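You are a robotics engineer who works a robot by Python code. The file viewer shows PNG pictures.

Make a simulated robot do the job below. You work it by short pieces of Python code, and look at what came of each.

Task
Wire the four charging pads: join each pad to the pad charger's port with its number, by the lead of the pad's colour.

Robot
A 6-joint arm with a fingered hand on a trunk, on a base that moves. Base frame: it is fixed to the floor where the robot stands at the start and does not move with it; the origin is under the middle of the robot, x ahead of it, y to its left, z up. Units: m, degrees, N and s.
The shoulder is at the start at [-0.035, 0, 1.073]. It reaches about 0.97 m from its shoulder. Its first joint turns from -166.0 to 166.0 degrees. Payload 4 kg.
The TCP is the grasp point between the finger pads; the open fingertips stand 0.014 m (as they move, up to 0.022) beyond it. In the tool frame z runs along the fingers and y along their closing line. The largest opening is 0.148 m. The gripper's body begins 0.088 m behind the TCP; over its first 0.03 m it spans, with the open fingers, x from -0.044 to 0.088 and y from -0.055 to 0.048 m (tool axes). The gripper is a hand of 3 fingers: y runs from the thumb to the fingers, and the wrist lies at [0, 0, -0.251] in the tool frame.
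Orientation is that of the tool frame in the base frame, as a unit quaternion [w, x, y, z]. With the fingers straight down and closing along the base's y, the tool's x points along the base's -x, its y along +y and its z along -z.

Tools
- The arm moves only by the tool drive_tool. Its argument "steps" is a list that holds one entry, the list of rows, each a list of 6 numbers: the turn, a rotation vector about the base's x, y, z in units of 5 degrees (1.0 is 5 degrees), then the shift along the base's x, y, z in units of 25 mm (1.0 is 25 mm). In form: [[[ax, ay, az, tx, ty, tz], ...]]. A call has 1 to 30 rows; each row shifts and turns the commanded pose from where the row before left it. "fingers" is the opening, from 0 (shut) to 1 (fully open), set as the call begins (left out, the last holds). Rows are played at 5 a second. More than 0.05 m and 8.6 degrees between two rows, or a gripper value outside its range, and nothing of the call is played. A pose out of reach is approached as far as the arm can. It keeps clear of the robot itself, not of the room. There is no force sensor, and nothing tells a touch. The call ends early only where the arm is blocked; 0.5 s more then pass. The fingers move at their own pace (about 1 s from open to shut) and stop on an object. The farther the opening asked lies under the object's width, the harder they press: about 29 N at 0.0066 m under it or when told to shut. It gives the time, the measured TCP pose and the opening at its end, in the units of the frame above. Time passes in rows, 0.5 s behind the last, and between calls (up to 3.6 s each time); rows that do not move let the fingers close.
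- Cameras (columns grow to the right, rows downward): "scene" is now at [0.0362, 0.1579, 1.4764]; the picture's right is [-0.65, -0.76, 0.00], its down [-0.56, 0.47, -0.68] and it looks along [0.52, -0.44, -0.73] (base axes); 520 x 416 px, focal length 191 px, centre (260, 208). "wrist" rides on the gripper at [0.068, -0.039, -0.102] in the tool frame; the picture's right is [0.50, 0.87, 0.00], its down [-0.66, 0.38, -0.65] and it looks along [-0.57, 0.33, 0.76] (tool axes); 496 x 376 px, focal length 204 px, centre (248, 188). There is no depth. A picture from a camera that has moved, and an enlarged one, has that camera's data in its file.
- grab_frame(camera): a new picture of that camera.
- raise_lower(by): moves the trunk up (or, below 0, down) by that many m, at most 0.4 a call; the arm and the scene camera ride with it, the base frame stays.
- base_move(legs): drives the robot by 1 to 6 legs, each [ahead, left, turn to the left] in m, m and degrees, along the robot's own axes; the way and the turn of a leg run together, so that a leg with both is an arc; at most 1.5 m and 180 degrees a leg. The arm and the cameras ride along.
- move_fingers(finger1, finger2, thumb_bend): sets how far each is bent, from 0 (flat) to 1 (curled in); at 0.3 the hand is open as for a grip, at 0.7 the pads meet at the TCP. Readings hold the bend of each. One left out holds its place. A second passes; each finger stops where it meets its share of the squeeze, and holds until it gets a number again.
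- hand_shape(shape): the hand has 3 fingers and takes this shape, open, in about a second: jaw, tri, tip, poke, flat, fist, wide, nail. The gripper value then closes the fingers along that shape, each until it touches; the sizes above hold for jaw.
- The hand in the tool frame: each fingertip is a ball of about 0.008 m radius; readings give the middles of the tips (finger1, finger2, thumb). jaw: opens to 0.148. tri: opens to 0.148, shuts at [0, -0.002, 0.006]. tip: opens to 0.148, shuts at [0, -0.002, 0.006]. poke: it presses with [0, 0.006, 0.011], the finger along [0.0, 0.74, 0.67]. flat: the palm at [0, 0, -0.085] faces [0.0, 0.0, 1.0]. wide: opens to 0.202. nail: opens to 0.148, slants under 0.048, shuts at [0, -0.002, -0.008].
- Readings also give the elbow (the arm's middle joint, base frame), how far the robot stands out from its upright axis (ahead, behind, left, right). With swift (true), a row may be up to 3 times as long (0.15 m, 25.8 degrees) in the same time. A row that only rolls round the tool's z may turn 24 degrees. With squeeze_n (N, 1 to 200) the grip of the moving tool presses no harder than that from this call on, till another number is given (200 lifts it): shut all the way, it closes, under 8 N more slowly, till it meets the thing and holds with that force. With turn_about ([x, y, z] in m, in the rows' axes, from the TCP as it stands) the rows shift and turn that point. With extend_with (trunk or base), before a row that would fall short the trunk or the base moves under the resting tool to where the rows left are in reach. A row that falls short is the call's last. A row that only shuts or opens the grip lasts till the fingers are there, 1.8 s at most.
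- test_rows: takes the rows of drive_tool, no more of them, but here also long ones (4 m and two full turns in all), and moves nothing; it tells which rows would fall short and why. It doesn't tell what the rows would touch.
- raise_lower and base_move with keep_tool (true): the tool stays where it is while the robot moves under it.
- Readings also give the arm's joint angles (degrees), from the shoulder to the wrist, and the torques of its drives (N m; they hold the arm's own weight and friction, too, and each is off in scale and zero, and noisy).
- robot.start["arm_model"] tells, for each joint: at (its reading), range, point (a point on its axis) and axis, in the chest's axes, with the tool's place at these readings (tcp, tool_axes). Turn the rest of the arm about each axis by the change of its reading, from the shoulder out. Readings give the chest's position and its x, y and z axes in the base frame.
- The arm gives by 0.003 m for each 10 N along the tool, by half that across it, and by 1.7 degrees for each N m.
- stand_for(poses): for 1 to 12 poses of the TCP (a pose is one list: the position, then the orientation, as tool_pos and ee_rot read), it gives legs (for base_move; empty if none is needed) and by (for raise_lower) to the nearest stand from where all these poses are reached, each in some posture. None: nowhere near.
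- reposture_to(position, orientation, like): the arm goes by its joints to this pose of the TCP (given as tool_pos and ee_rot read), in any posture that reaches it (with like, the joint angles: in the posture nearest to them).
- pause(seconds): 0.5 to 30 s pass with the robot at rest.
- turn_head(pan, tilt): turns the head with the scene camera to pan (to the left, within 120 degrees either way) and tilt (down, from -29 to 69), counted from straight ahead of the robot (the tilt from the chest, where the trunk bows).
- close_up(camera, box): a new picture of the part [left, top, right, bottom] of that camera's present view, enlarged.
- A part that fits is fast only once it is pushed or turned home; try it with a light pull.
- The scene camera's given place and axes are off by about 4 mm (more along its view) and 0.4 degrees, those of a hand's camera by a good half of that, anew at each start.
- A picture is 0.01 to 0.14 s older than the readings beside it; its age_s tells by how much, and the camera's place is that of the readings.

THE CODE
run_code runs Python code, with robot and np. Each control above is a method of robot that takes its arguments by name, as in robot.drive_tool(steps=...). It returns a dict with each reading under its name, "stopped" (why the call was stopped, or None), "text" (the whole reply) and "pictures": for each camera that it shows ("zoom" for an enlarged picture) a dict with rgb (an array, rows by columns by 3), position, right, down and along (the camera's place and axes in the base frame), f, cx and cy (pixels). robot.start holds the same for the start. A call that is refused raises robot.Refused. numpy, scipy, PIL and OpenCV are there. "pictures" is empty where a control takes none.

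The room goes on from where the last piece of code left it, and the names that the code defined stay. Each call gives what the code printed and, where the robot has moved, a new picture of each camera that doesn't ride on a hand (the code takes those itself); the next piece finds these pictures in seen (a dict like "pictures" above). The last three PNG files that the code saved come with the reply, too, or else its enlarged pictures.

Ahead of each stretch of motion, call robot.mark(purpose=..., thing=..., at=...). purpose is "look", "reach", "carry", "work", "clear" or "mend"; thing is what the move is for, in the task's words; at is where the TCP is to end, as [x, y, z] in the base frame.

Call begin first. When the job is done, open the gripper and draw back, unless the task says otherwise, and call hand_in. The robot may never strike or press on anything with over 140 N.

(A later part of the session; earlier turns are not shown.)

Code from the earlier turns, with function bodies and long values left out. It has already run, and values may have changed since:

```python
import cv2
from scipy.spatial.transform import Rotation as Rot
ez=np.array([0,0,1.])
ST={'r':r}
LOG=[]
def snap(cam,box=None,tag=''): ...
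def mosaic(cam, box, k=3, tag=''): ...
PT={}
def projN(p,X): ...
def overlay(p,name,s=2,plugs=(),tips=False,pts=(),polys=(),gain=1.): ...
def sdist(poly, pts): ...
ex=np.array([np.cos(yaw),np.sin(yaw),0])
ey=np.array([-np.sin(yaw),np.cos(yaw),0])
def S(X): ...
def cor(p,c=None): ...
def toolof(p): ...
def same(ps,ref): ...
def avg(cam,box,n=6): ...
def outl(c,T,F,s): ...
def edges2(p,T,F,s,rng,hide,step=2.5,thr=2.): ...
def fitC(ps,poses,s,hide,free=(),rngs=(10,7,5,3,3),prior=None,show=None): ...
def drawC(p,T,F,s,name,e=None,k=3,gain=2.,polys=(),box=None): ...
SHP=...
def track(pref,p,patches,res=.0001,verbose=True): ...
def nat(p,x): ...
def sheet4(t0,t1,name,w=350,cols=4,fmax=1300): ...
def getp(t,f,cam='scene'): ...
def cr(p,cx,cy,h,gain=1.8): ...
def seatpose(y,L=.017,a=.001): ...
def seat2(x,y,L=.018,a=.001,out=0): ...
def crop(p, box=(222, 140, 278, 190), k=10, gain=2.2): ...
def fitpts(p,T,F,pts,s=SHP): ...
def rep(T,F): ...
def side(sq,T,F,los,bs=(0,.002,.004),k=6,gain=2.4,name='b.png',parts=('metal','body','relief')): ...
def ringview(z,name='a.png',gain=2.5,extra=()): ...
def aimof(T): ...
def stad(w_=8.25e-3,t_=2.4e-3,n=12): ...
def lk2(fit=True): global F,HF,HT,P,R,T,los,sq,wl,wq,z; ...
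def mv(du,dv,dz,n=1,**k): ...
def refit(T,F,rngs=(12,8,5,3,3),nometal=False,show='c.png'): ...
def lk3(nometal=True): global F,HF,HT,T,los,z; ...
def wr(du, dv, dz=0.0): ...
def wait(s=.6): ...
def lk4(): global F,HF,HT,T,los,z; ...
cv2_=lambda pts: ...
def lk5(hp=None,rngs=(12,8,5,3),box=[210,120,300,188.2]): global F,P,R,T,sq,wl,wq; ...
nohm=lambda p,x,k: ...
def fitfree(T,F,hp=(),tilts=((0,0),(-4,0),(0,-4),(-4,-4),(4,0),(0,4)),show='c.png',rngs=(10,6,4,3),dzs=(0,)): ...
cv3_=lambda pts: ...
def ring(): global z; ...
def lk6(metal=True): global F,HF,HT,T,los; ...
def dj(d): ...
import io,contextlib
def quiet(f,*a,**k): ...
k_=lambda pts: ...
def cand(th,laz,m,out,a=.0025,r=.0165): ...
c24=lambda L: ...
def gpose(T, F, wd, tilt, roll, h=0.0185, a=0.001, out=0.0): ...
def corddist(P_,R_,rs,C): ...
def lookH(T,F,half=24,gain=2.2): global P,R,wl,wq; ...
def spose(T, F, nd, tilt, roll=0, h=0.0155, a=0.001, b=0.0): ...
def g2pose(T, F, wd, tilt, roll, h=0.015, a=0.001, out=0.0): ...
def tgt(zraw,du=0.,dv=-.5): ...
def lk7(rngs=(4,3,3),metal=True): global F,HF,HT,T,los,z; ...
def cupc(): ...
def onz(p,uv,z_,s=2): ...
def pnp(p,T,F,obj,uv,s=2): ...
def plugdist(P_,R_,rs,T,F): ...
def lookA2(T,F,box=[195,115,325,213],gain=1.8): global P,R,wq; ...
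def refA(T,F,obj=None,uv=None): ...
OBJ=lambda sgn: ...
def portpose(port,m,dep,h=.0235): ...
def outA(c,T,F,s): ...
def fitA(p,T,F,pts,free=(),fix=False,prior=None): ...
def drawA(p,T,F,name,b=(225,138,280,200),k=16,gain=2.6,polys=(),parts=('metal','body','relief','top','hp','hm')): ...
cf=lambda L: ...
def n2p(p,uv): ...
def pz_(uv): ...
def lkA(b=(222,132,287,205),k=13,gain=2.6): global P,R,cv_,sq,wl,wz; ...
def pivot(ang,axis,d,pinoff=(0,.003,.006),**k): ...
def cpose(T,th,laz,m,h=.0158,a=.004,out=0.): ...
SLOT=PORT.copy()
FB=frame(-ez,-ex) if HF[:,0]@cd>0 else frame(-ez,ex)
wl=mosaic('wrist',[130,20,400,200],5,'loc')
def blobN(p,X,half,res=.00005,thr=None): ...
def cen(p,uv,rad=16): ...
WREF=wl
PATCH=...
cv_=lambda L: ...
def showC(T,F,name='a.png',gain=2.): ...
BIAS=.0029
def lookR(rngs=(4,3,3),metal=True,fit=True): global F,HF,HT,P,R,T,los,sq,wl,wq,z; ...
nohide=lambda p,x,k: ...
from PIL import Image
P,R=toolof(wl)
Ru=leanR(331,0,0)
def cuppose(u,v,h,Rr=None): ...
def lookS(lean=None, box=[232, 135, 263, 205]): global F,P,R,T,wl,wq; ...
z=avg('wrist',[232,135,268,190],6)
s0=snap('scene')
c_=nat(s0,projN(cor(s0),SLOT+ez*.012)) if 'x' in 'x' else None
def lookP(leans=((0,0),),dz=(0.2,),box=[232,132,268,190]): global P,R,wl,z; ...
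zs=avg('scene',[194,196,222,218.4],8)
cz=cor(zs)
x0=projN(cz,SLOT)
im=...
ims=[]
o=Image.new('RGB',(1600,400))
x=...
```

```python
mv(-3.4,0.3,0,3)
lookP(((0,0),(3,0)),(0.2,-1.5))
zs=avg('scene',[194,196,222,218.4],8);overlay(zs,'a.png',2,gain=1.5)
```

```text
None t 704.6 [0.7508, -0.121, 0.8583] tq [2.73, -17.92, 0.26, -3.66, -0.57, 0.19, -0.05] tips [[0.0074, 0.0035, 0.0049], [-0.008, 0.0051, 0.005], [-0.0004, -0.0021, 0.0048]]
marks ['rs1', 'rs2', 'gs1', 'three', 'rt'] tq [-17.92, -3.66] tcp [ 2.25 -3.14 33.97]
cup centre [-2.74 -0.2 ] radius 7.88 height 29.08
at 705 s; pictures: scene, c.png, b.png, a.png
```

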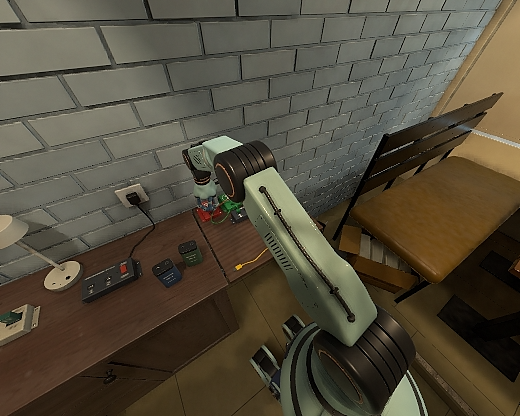

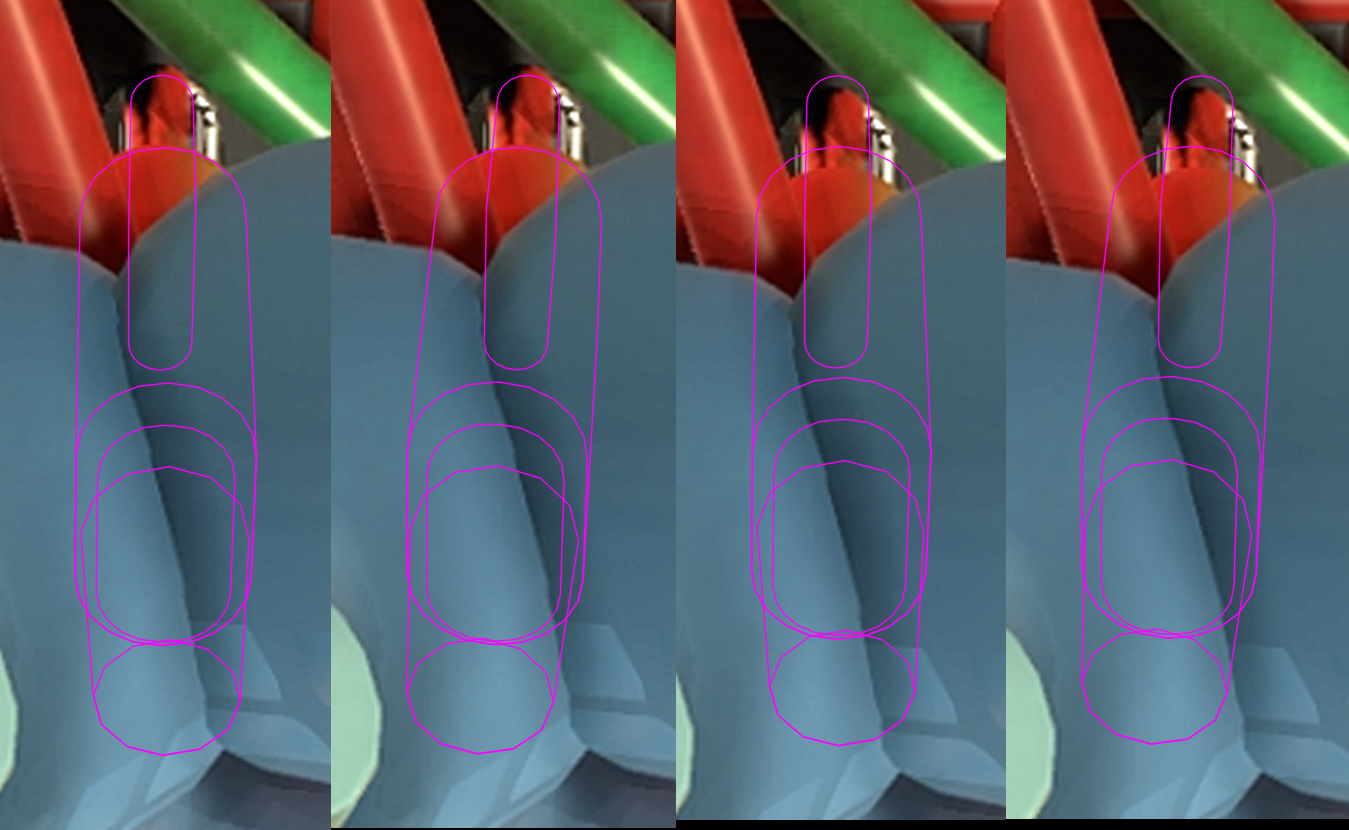

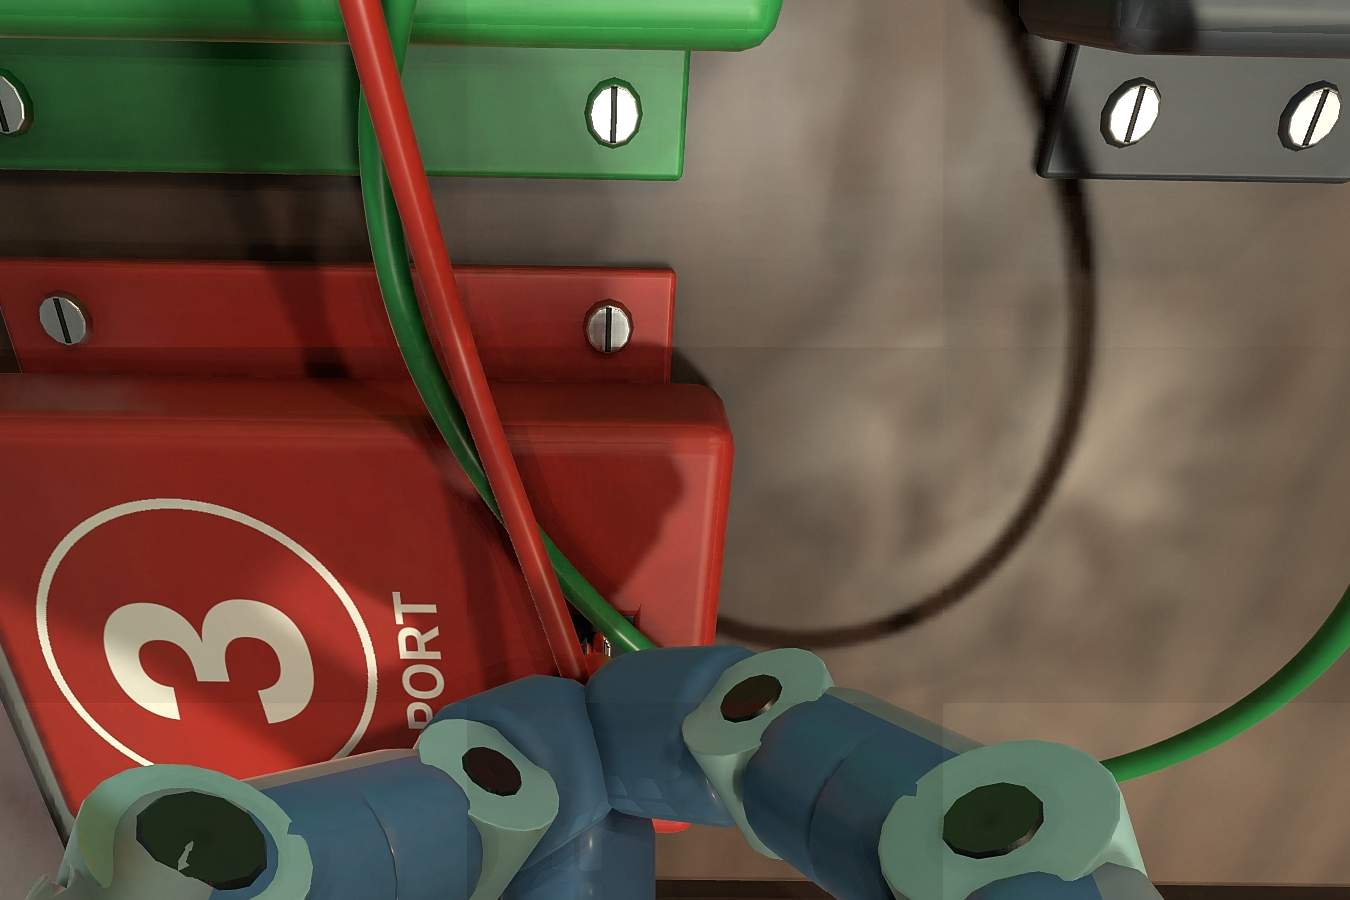

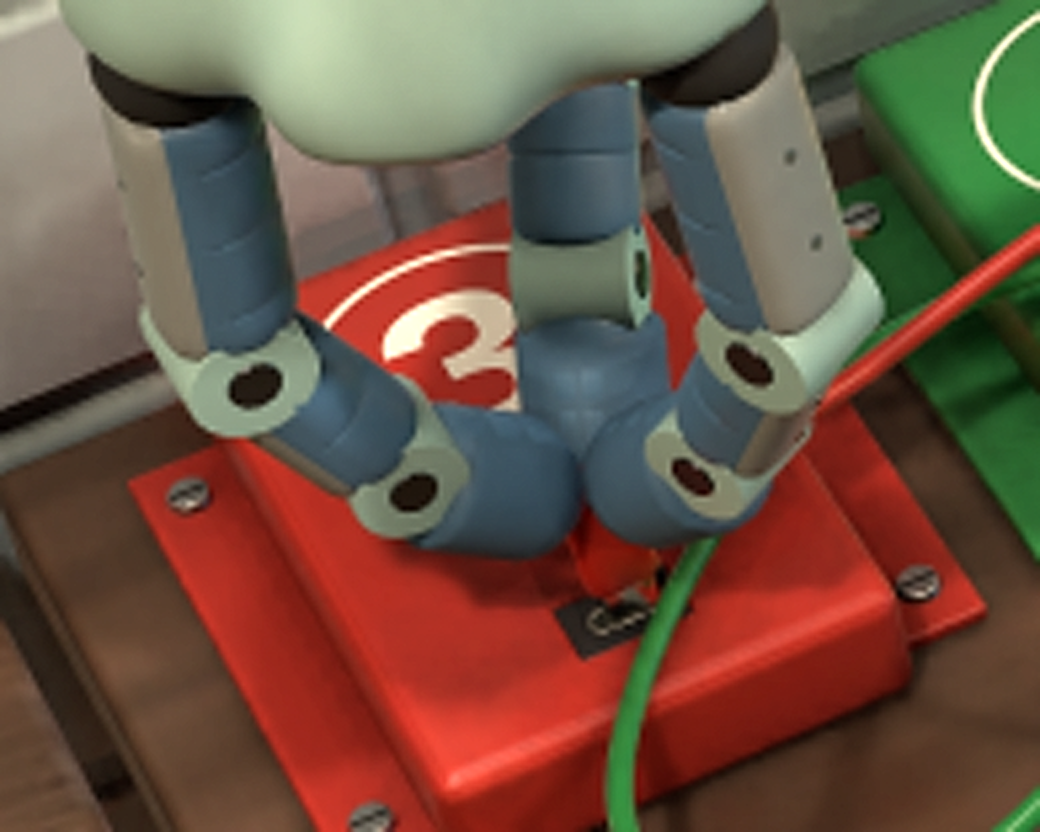

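```python
cz=cor(zs)
def screwc(p,X,r=16):
    x=projN(cor(p),X);im=p['rgb'].astype(float);x0,y0=int(x[0]),int(x[1]);sub=im[y0-r:y0+r+1,x0-r:x0+r+1]
    m=(sub[...,0]-sub[...,1])<.35*sub[...,0]+0
    yy,xx=np.nonzero(m);return np.array([xx.mean()+x0-r+.5,yy.mean()+y0-r+.5])-x,m.sum()
for k in ('rs1','rs2','rs3'):
    try: print(k,(S(PT[k]-SLOT)*1000).round(1),projN(cz,PT[k]).round(1))
    except Exception as e: print(k,e)
def sceneview(zs,d,T0,F0,name,box=(270,235,370,335),k=9,gain=1.7):
    cz=cor(zs);im=np.array(Image.fromarray(np.clip(zs['rgb']*gain,0,255).astype(np.uint8)).crop(box).resize(((box[2]-box[0])*k,(box[3]-box[1])*k),Image.BICUBIC))
    def dr(X,col):
        x=np.array([(projN(cz,x_)+d-np.array(box[:2]))*k for x_ in X]);cv2.polylines(im,[np.round(x).astype(np.int32)],True,col,1,cv2.LINE_AA)
    dr([SLOT+FB@x for x in stad(9.7e-3,3.9e-3)],(0,255,255))
    dr([T0-F0[:,2]*SHP['L0']*.001+F0@x for x in stad(10.89e-3,6.05e-3)],(255,255,0))
    dr([T0-F0[:,2]*.018+F0@x for x in stad(10.89e-3,6.05e-3)],(255,255,0))
    dr([T0+F0@x for x in stad(8.1e-3,2.35e-3)],(255,0,255))
    Image.fromarray(im).save(name)
sceneview(zs,np.array([2.,1.]),SLOT+(ex*.1-ey*.2-ez*2.4)*.001,FB,'a.png')
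Image.fromarray(np.clip(z['rgb']*1.3,0,255).astype(np.uint8)).crop((70,0,250,170)).resize((900,850),Image.BICUBIC).save('b.png')
```

```text
rs1 [ -0.7 -42.3 -18.8] [459.8 291.7]
rs2 [ 73.2 -42.3 -18.8] [359.8 139.4]
rs3 [ -0.8  42.1 -18.8] [185.4 411.3]
at 705 s; pictures: a.png, b.png
```

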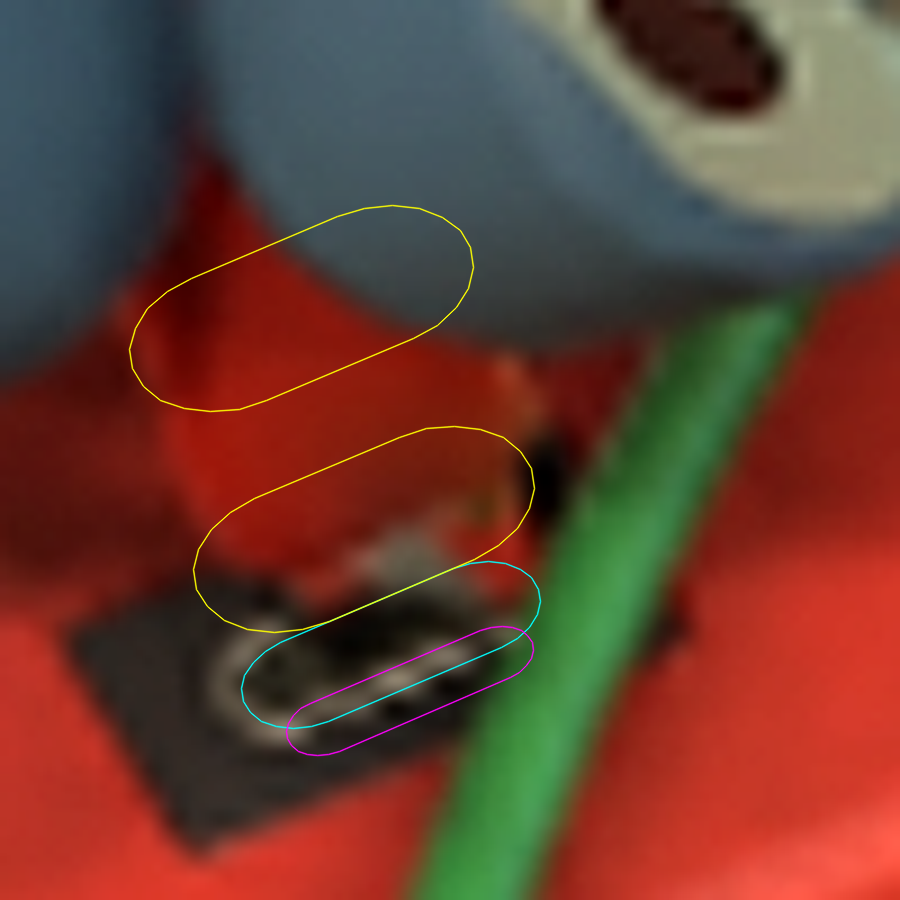

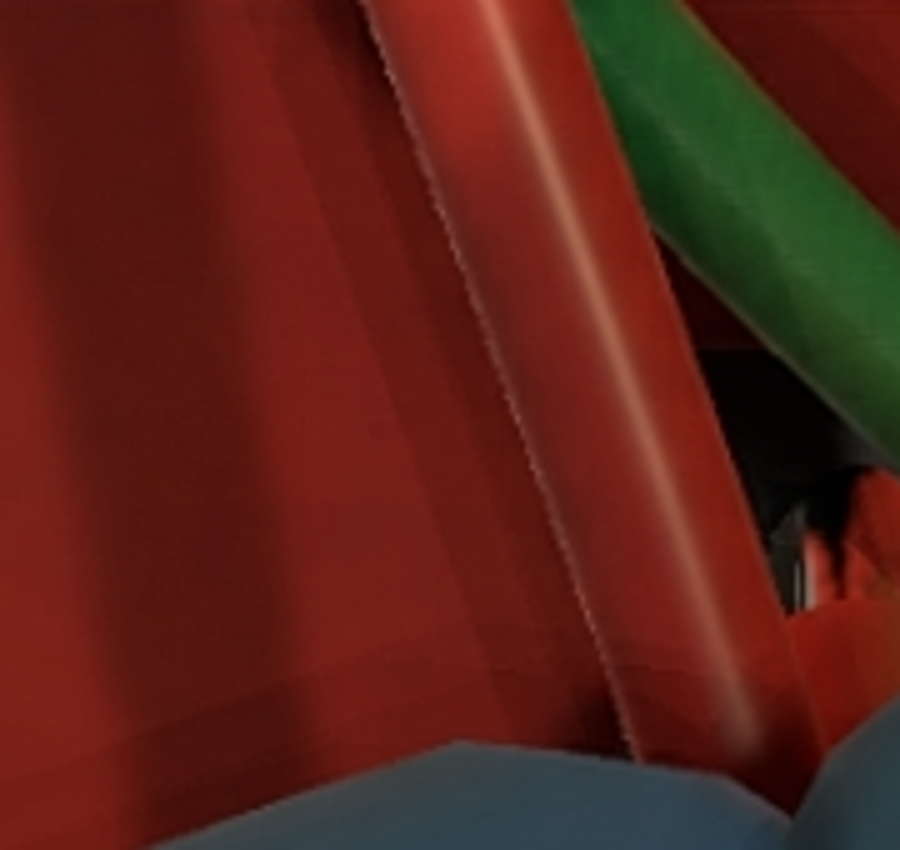

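```python
print(ST['r']['bend'])
robot.mark(purpose="mend",thing="take hold of the red lead's small plug again, standing on the port's rim",at=[float(x) for x in SLOT+ez*.026])
def fing(r1,r2,rt):
    b=lambda r:None if r is None else float(.7-(r-8)/185)
    kw={k:b(v) for k,v in (('finger1',r1),('finger2',r2),('thumb_bend',rt)) if v is not None}
    r=robot.move_fingers(**kw);ST['r']=r;t=np.array(r['fingertips'])*1000
    print(r['stopped'],'t',r['t'],kw,'bend',r['bend'],'r',np.hypot(t[:,0],t[:,1]).round(1),'z',t[:,2].round(1),'tq',r['joint torques'][1:4:2]);return r
fing(11.8,12.7,8.1)
lookP(((0,0),(0,4)),(2.2,))
print([ (S(P+R@t_-SLOT)*1000).round(1) for t_ in wl['tips']])
zs=avg('scene',[194,196,222,218.4],8);overlay(zs,'a.png',2,gain=1.5)
```

```text
[0.7, 0.69, 0.7]
None t 705.8 {'finger1': 0.6794594594594594, 'finger2': 0.6745945945945946, 'thumb_bend': 0.6994594594594594} bend [0.67, 0.66, 0.69] r [13.6 15.6 10.5] z [6.  7.2 6.1] tq [-20.74, -5.56]
marks ['rs1', 'rs2', 'gs1', 'three', 'rt'] tq [-20.74, -5.56] tcp [ 1.29 -3.53 33.23]
cup centre [-0.66 -1.26] radius 13.36 height 26.81
[array([-10.5, -10.3,  27.2]), array([ 0.1, 12.1, 26.1]), array([10.3, -8.9, 27.1])]
at 706 s; pictures: scene, c.png, b.png, a.png
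```

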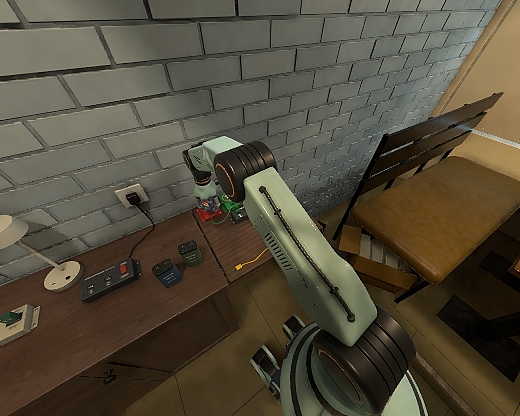

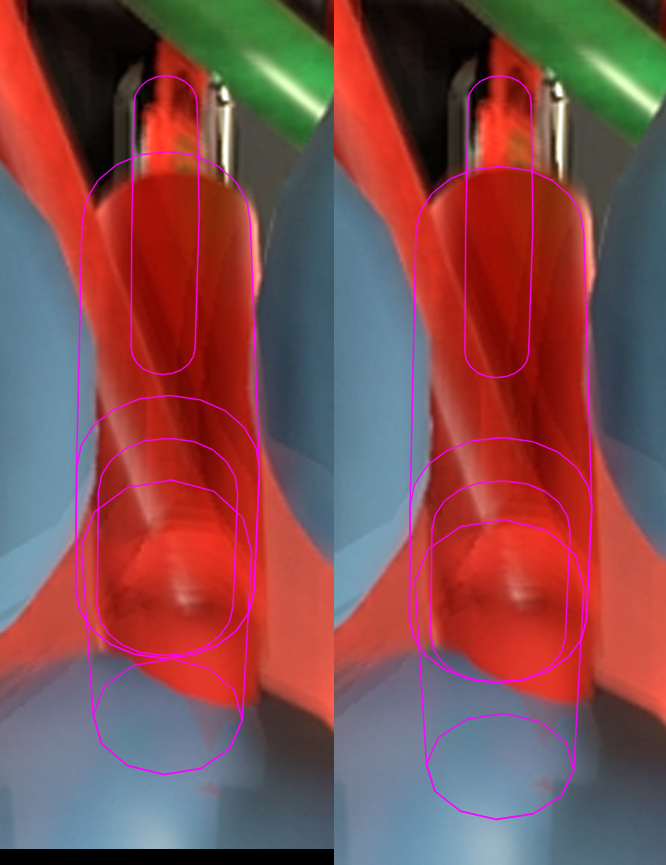

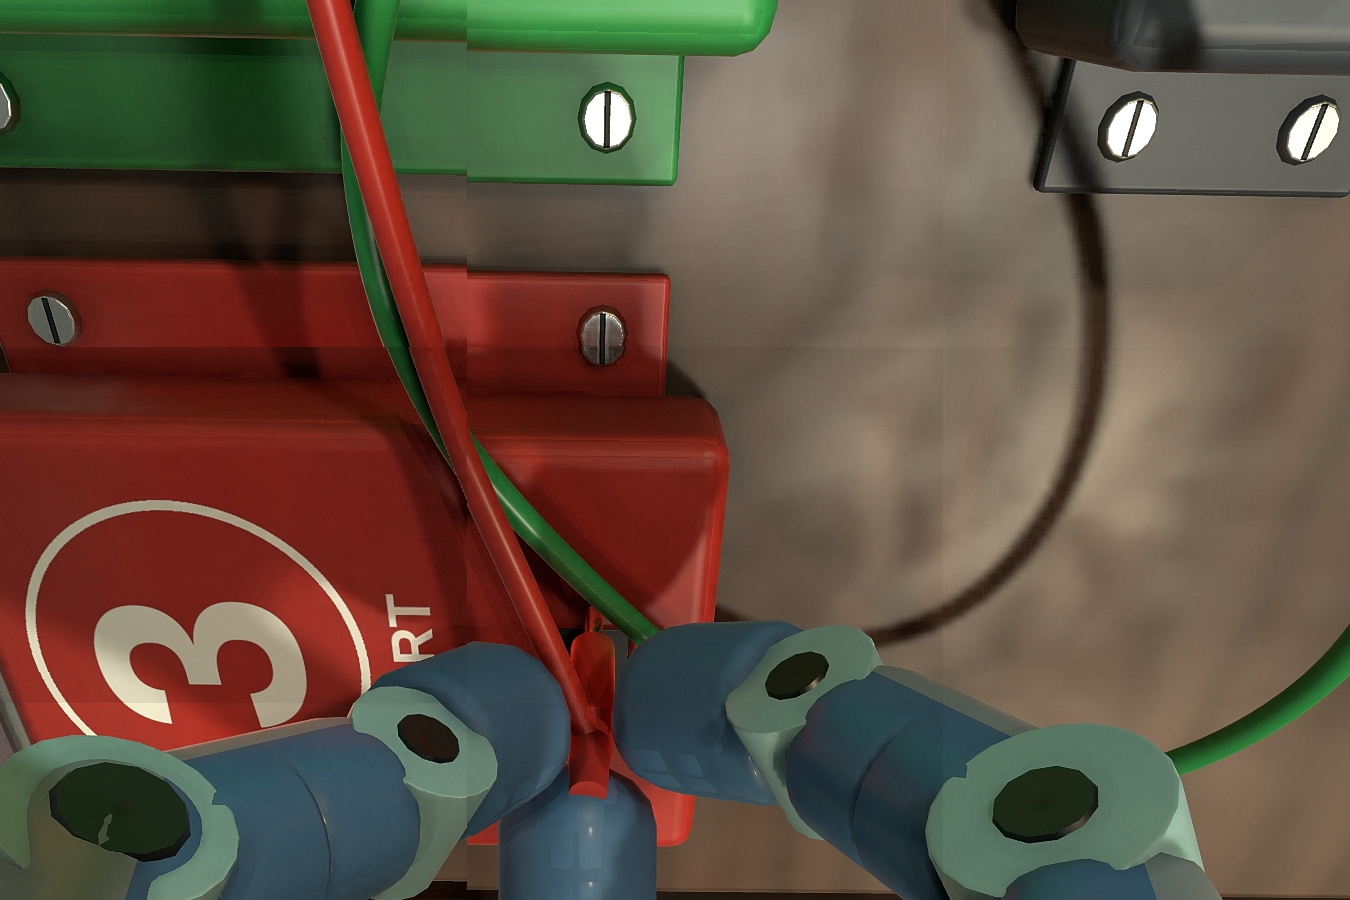

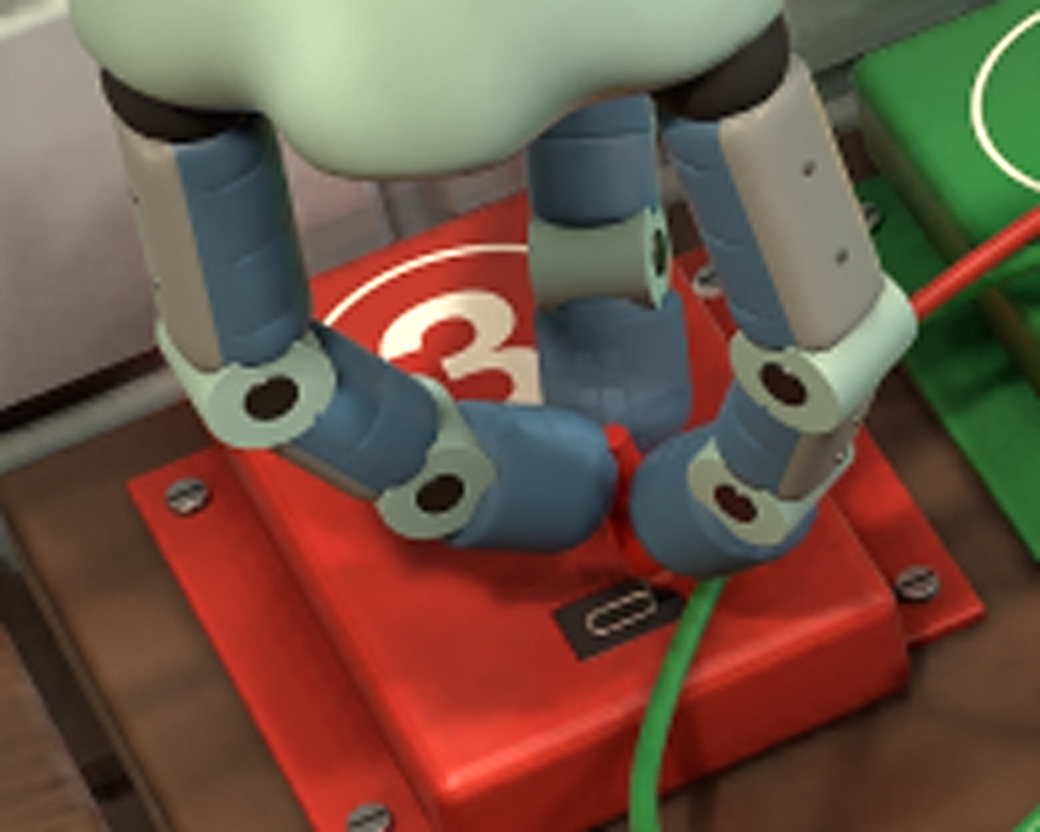

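```python
lookP(((0,0),),(2.2,),box=[228,125,272,195])
print(wl['tips'],[ (S(P+R@t_-SLOT)*1000).round(1) for t_ in wl['tips']], 'hand',np.degrees(Rot.from_matrix(R@Ru.T).as_rotvec()).round(1))
overlay(z,'c.png',2,gain=1.3)
zs=avg('scene',[194,196,222,218.4],8);overlay(zs,'a.png',2,gain=1.5)
```

```text
marks ['rs1', 'rs2', 'gs1', 'three', 'rt'] tq [-20.74, -5.56] tcp [ 1.48 -4.24 31.61]
cup centre [-0.46 -1.99] radius 13.35 height 25.18
[[ 0.0116  0.0071  0.006 ]
 [-0.0131  0.0085  0.0072]
 [ 0.0004 -0.0105  0.0061]] [array([-10.4, -11. ,  25.6]), array([ 0.4, 11.3, 24.4]), array([10.5, -9.7, 25.5])] hand [-0.   0.1  0. ]
at 706 s; pictures: b.png, c.png, a.png
```

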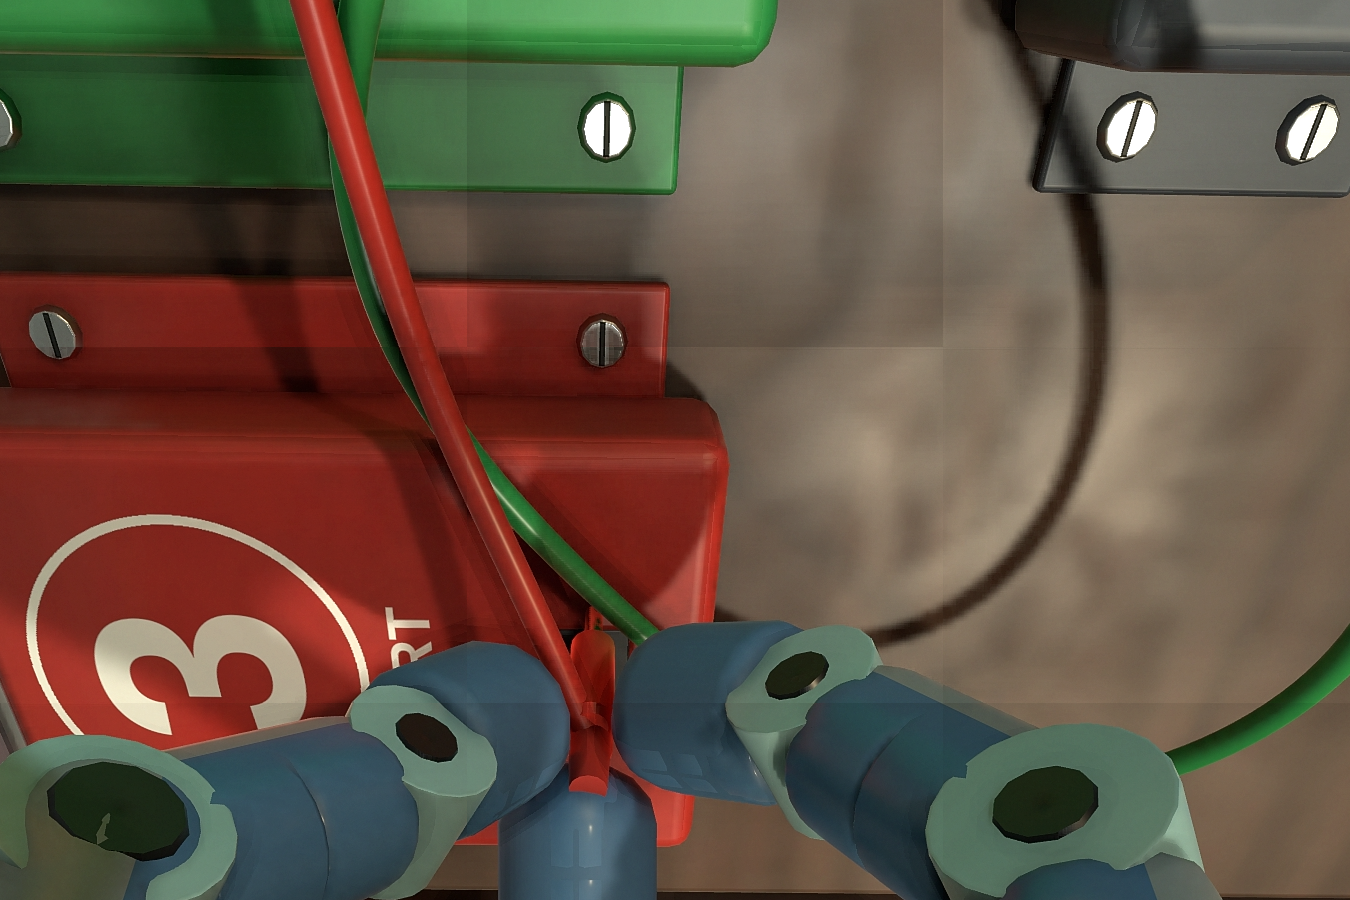

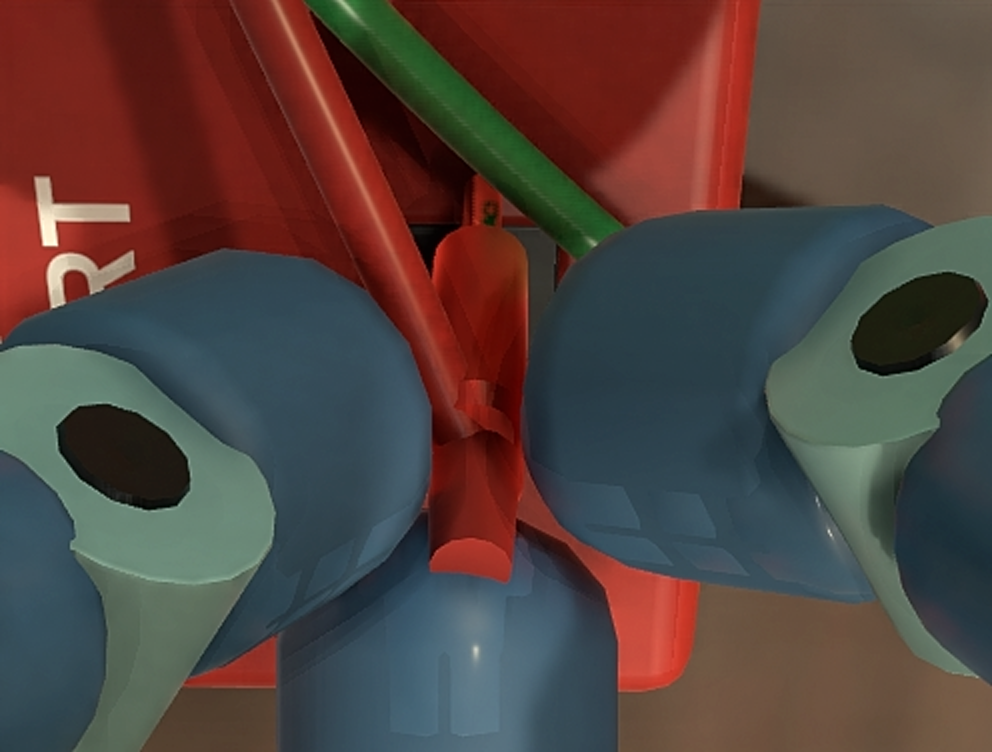

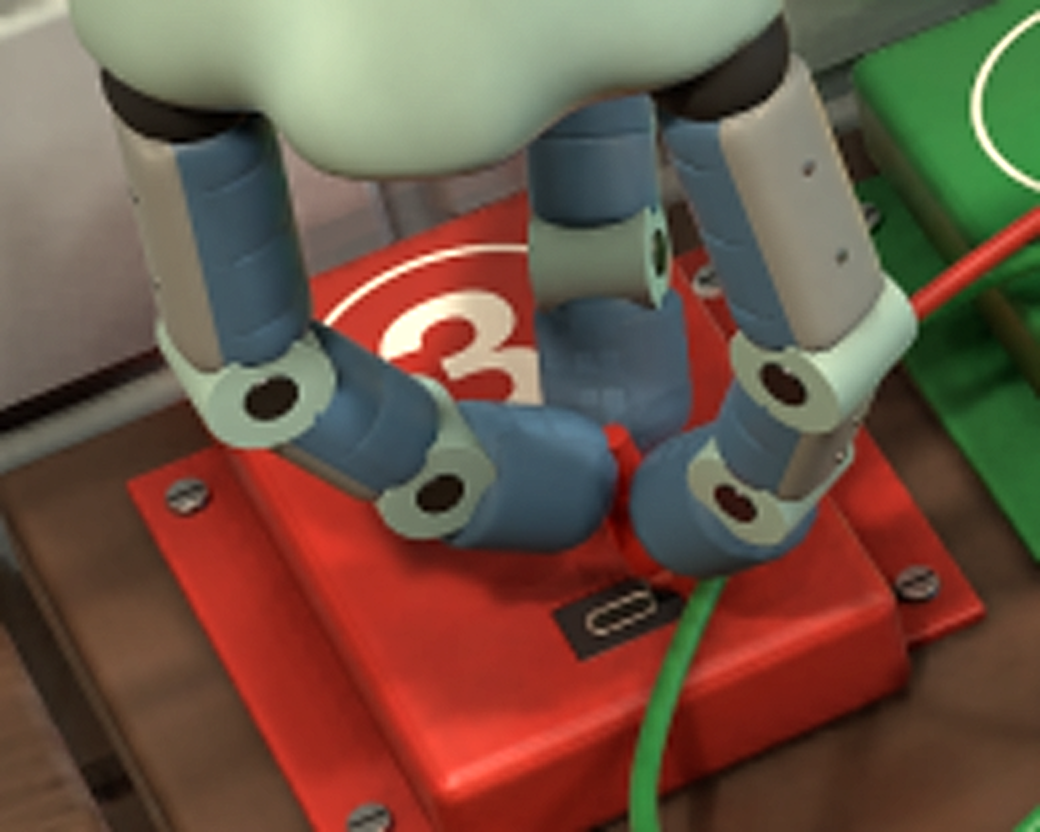

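```python
rr=robot.grab_frame(camera='wrist');print({k:v for k,v in rr.items() if k not in('pictures','text')});print(rr['text'][:900])
wq=avg('wrist',[232,130,266,185],6);same([wq],wl)
ims=[]
for (dv,lv,dz) in ((-10,8,2.3),(-10,12,2.6),(-9,6,2.3),(-11,10,4.5)):
    Q=Rot.from_rotvec((-ex*lv)*np.pi/180).as_matrix();drawC(wq,SLOT+(ex*.6+ey*dv+ez*dz)*.001,Q@FB,SHP,'t.png');ims.append(Image.open('t.png').copy())
o=Image.new('RGB',(sum(i.width for i in ims),max(i.height for i in ims)));x=0
for i in ims:o.paste(i,(x,0));x+=i.width
o.save('c.png')
```

```text
{'stopped': None, 'taken': ''}
taken
at 706 s; pictures: t.png, c.png
```

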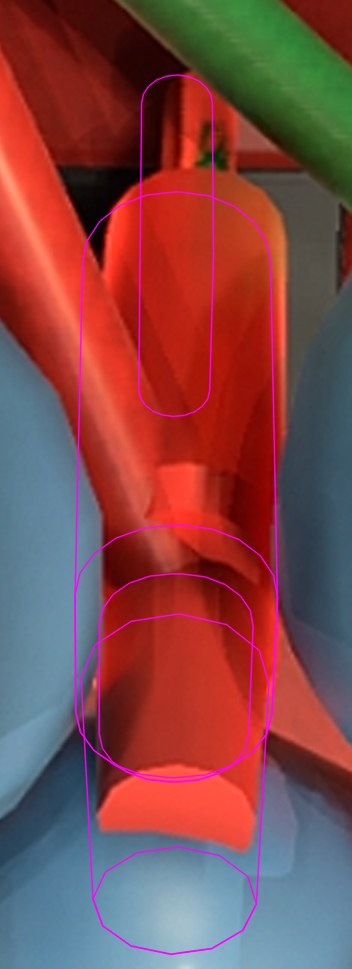

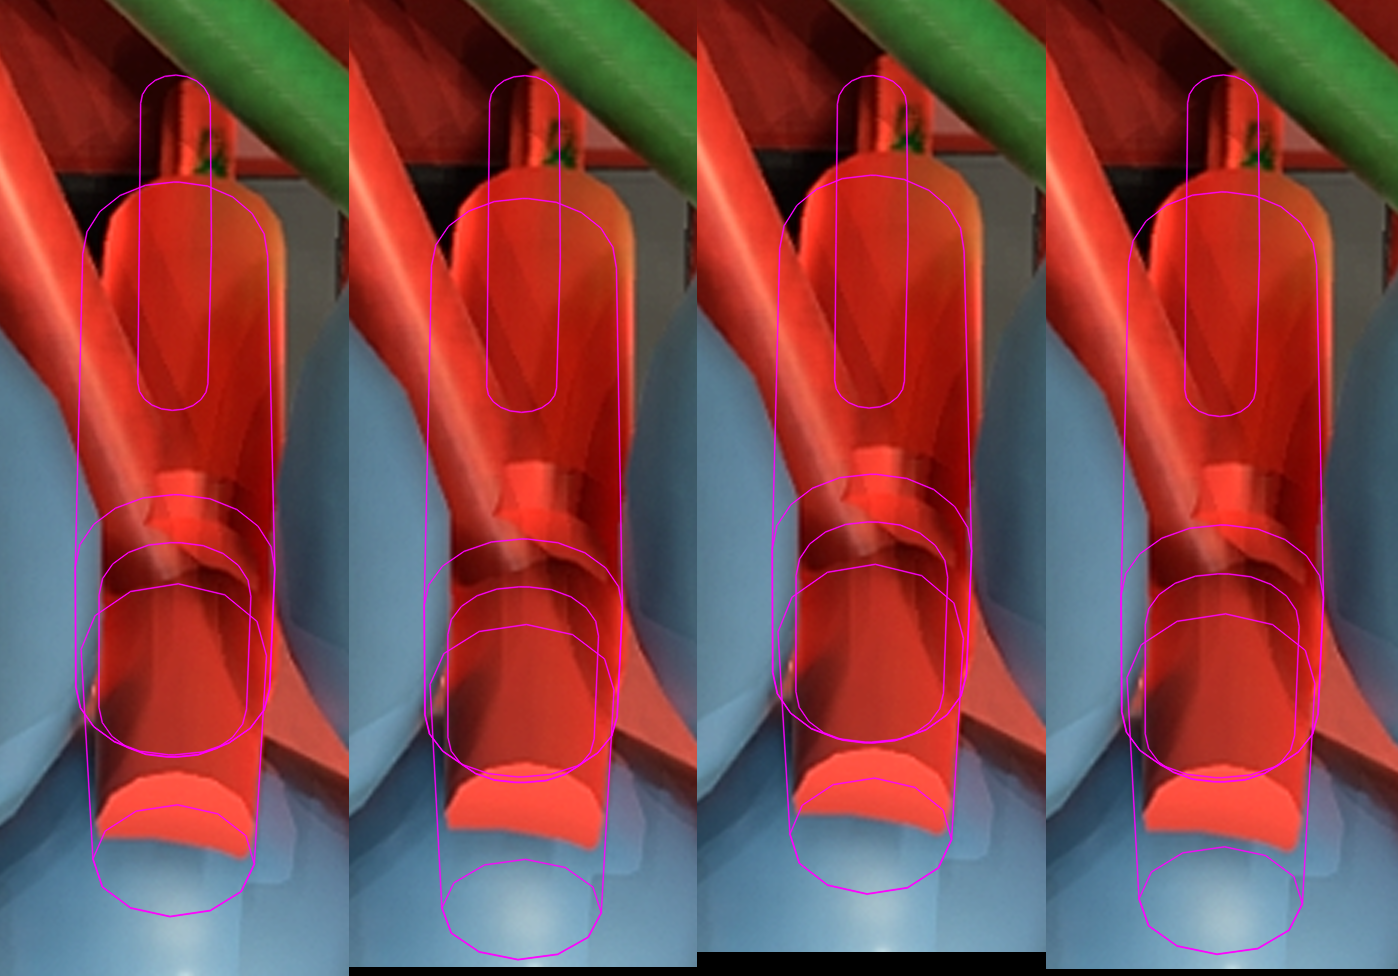

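```python
r=robot.pause(seconds=.5);ST['r']=r;print(r['text'])
lookP(((0,0),),(2.2,),box=[228,125,272,195])
print([ (S(P+R@t_-SLOT)*1000).round(1) for t_ in wl['tips']])
wq=avg('wrist',[232,130,266,185],6);same([wq],wl)
Q=Rot.from_rotvec((-ex*6+ey*1)*np.pi/180).as_matrix()
hid=lambda p,x,k:(nat(p,x)[:,1]>176.5)|((nat(p,x)[:,0]<247)&(nat(p,x)[:,1]>150))|(k=='metal')
(po,),_=fitC([wq],[(SLOT+(ex*0-ey*10.2+ez*2.3)*.001,Q@FB)],SHP,hid,rngs=(5,4,3));T,F=po;drawC(wq,T,F,SHP,'c.png');rep(T,F)
a,los=aimof(T);print('raw',(S(T-SLOT)*1000).round(2),'true',(S(T+los*BIAS-SLOT)*1000).round(2),'lean',np.degrees(-S(F[:,2])[:2]).round(1),'yaw',np.degrees(Rot.from_matrix(F@FB.T).as_rotvec()[2]).round(1))
```

```text
t: 707.0
tool_pos: [0.7492, -0.1222, 0.8558]
ee_rot: [0.0, -0.449, 0.894, 0.001]
width: 0.006
shape: fingers
bend: [0.67, 0.71, 0.69]
fingertips: [[0.0116, 0.0071, 0.006], [-0.0059, 0.0031, 0.0028], [0.0004, -0.0105, 0.0061]]
joint angles: [3.7, 47.9, 0.0, 61.2, 0.7, 61.2, -147.3]
joint torques: [1.33, -20.77, 0.45, -5.41, -0.22, -0.04, 0.02]
elbow: [0.4297, -0.096, 1.2397]
trunk travel left (down, up): [-0.225, 0.092]
robot x, y, heading: [0.1291, -0.0757, -0.1]
stands out: [0.673, 0.303, 0.359, 0.26]
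chest position: [0.0644, -0.0807, 1.0766]
chest axes: [[0.9856, 0.0, -0.169], [0.0, 1.0, -0.0001], [0.169, 0.0001, 0.9856]]
head pan, tilt: [-40.4, 47.0]
marks ['rs1', 'rs2', 'gs1', 'three', 'rt'] tq [-20.77, -5.41] tcp [ 1.47 -4.1  31.61]
cup centre [-0.09 -7.97] radius 10.66 height 26.65
[array([-10.4, -10.8,  25.6]), array([ 1.6,  2.6, 28.8]), array([10.5, -9.5, 25.5])]
med res 0.3 n 163 {}
tip cam,thin,down [ 4.94  1.83 30.91] tilt to cam, to f1 [6.4 1.6] roll 0.2 tips [[4.4, 10.8, -24.3], [-8.4, -1.2, -29.3], [3.4, -10.0, -24.9]]
raw [-0.31 -9.11  0.71] true [-0.35 -7.71 -1.83] lean [1.6 6.5] yaw 0.7
at 707 s; pictures: scene, t.png, b.png, c.png
```

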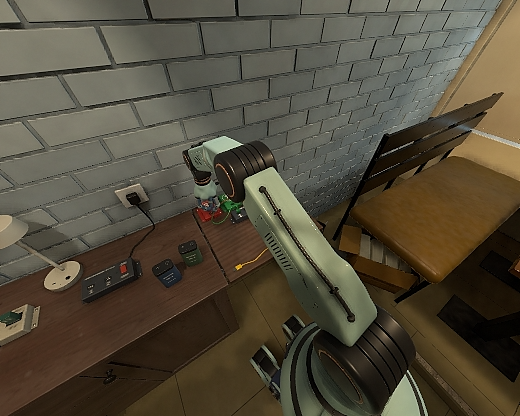

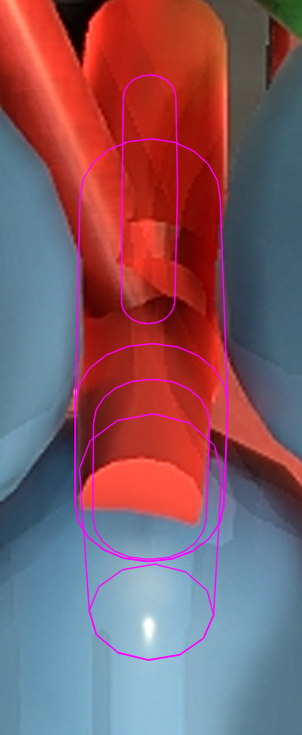

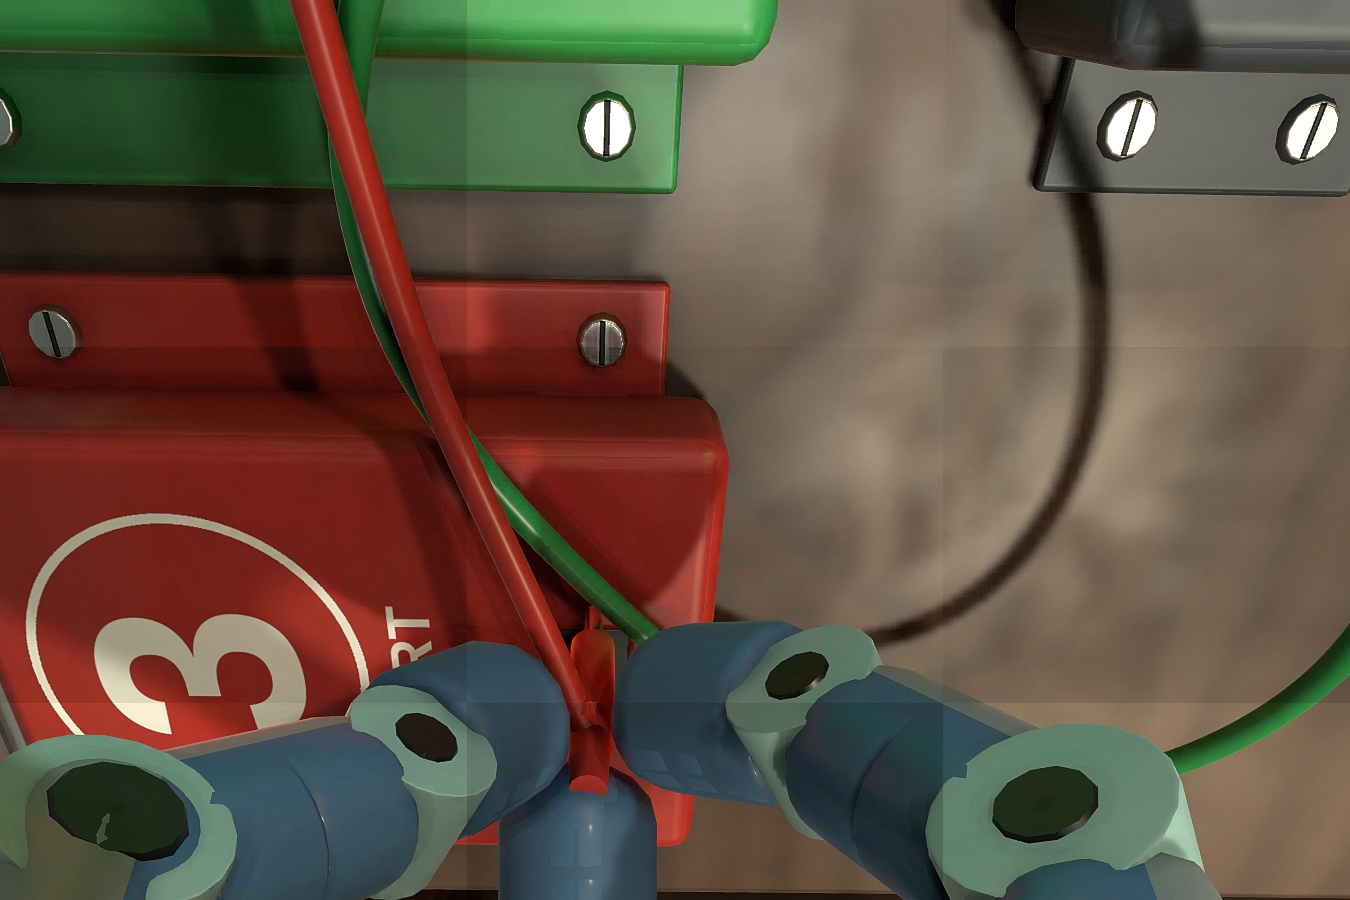

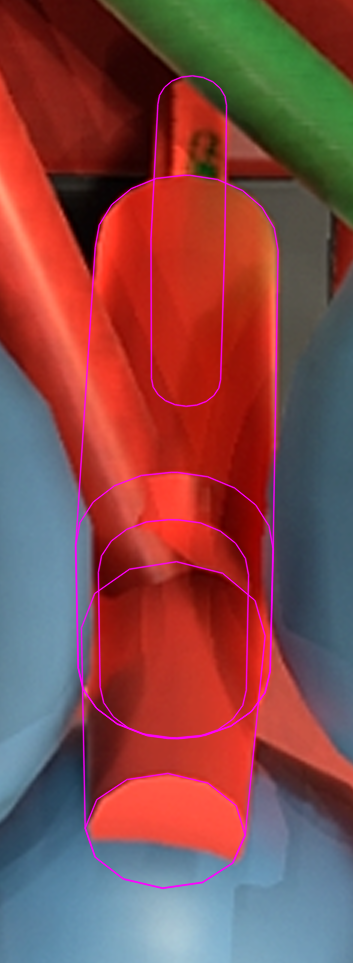

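```python
def lookT(T0=None,F0=None,hid=None,box=[232,130,266,190],rngs=(5,4,3)):
    global wq,wl,P,R,T,F,zs
    for i in range(6): snap('wrist');LOG.pop()
    wq=avg('wrist',box,6);wl=mosaic('wrist',[130,20,400,200],5,'loc')
    with contextlib.redirect_stdout(io.StringIO()): ob=track(WREF,wl,PATCH)
    same([wq],wl);P,R=toolof(wl)
    print('marks',[o[0] for o in ob],'tq',ST['r']['joint torques'][1:4:2],'tcp',(S(P-SLOT)*1000).round(2),'tips',[(S(P+R@t_-SLOT)*1000).round(1).tolist() for t_ in wl['tips']])
    T0=T if T0 is None else T0;F0=F if F0 is None else F0;best=None
    for a_,b_ in ((0,0),(-3,0),(3,0),(0,-3),(0,3),(-6,0),(6,0)):
        Q=Rot.from_rotvec((F0[:,1]*a_+F0[:,0]*b_)*np.pi/180).as_matrix()
        with contextlib.redirect_stdout(io.StringIO()): (po,),_=fitC([wq],[(T0,Q@F0)],SHP,hid,rngs=rngs)
        E=edges2(wq,*po,SHP,3,hid);H=outl(cor(wq),*po,SHP);sc_=sum((np.abs(sdist(H[k],E[k]))<.7).sum() for k in H if len(E[k]))
        if best is None or sc_>best[0]: best=(sc_,po,E)
    T,F=best[1];drawC(wq,T,F,SHP,'c.png',best[2]);print('score',best[0]);rep(T,F)
    a,los=aimof(T);print('raw',(S(T-SLOT)*1000).round(2),'true',(S(T+los*BIAS-SLOT)*1000).round(2),'aim',(S(a-SLOT)*1000).round(2),'lean',np.degrees(-S(F[:,2])[:2]).round(1),'yaw',np.degrees(Rot.from_matrix(F@FB.T).as_rotvec()[2]).round(1))
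    zz=avg('wrist',[225,125,275,195],4);overlay(zz,'b.png',2,gain=1.3)
    zs=avg('scene',[194,196,222,218.4],8);overlay(zs,'a.png',2,gain=1.5)
hid=lambda p,x,k:(nat(p,x)[:,1]>176.5)|((nat(p,x)[:,0]<247)&(nat(p,x)[:,1]>150))|(k=='metal')
mv(0,2.0,-1.5,2)
lookT(hid=hid)
```

```text
None t 707.8 [0.7511, -0.1199, 0.8543] tq [1.08, -20.45, 0.3, -4.98, -0.32, 0.03, 0.0] tips [[0.0116, 0.0071, 0.006], [-0.0048, 0.0025, 0.0033], [0.0004, -0.0105, 0.0061]]
marks ['rs1', 'rs2', 'gs1', 'three', 'rt'] tq [-20.45, -4.98] tcp [ 2.05 -1.78 30.82] tips [[-9.8, -8.5, 24.8], [2.2, 3.6, 27.5], [11.0, -7.2, 24.7]]
score 99
tip cam,thin,down [ 7.31  2.39 29.69] tilt to cam, to f1 [12.1  3. ] roll 0.9 tips [[4.4, 10.7, -22.8], [-6.9, -1.0, -28.6], [3.2, -10.1, -24.0]]
raw [-0.22 -9.14  1.14] true [-0.27 -7.76 -1.42] aim [-0.24 -8.52  0.  ] lean [ 2.8 12.2] yaw -0.2
at 708 s; pictures: scene, c.png, b.png, a.png
```

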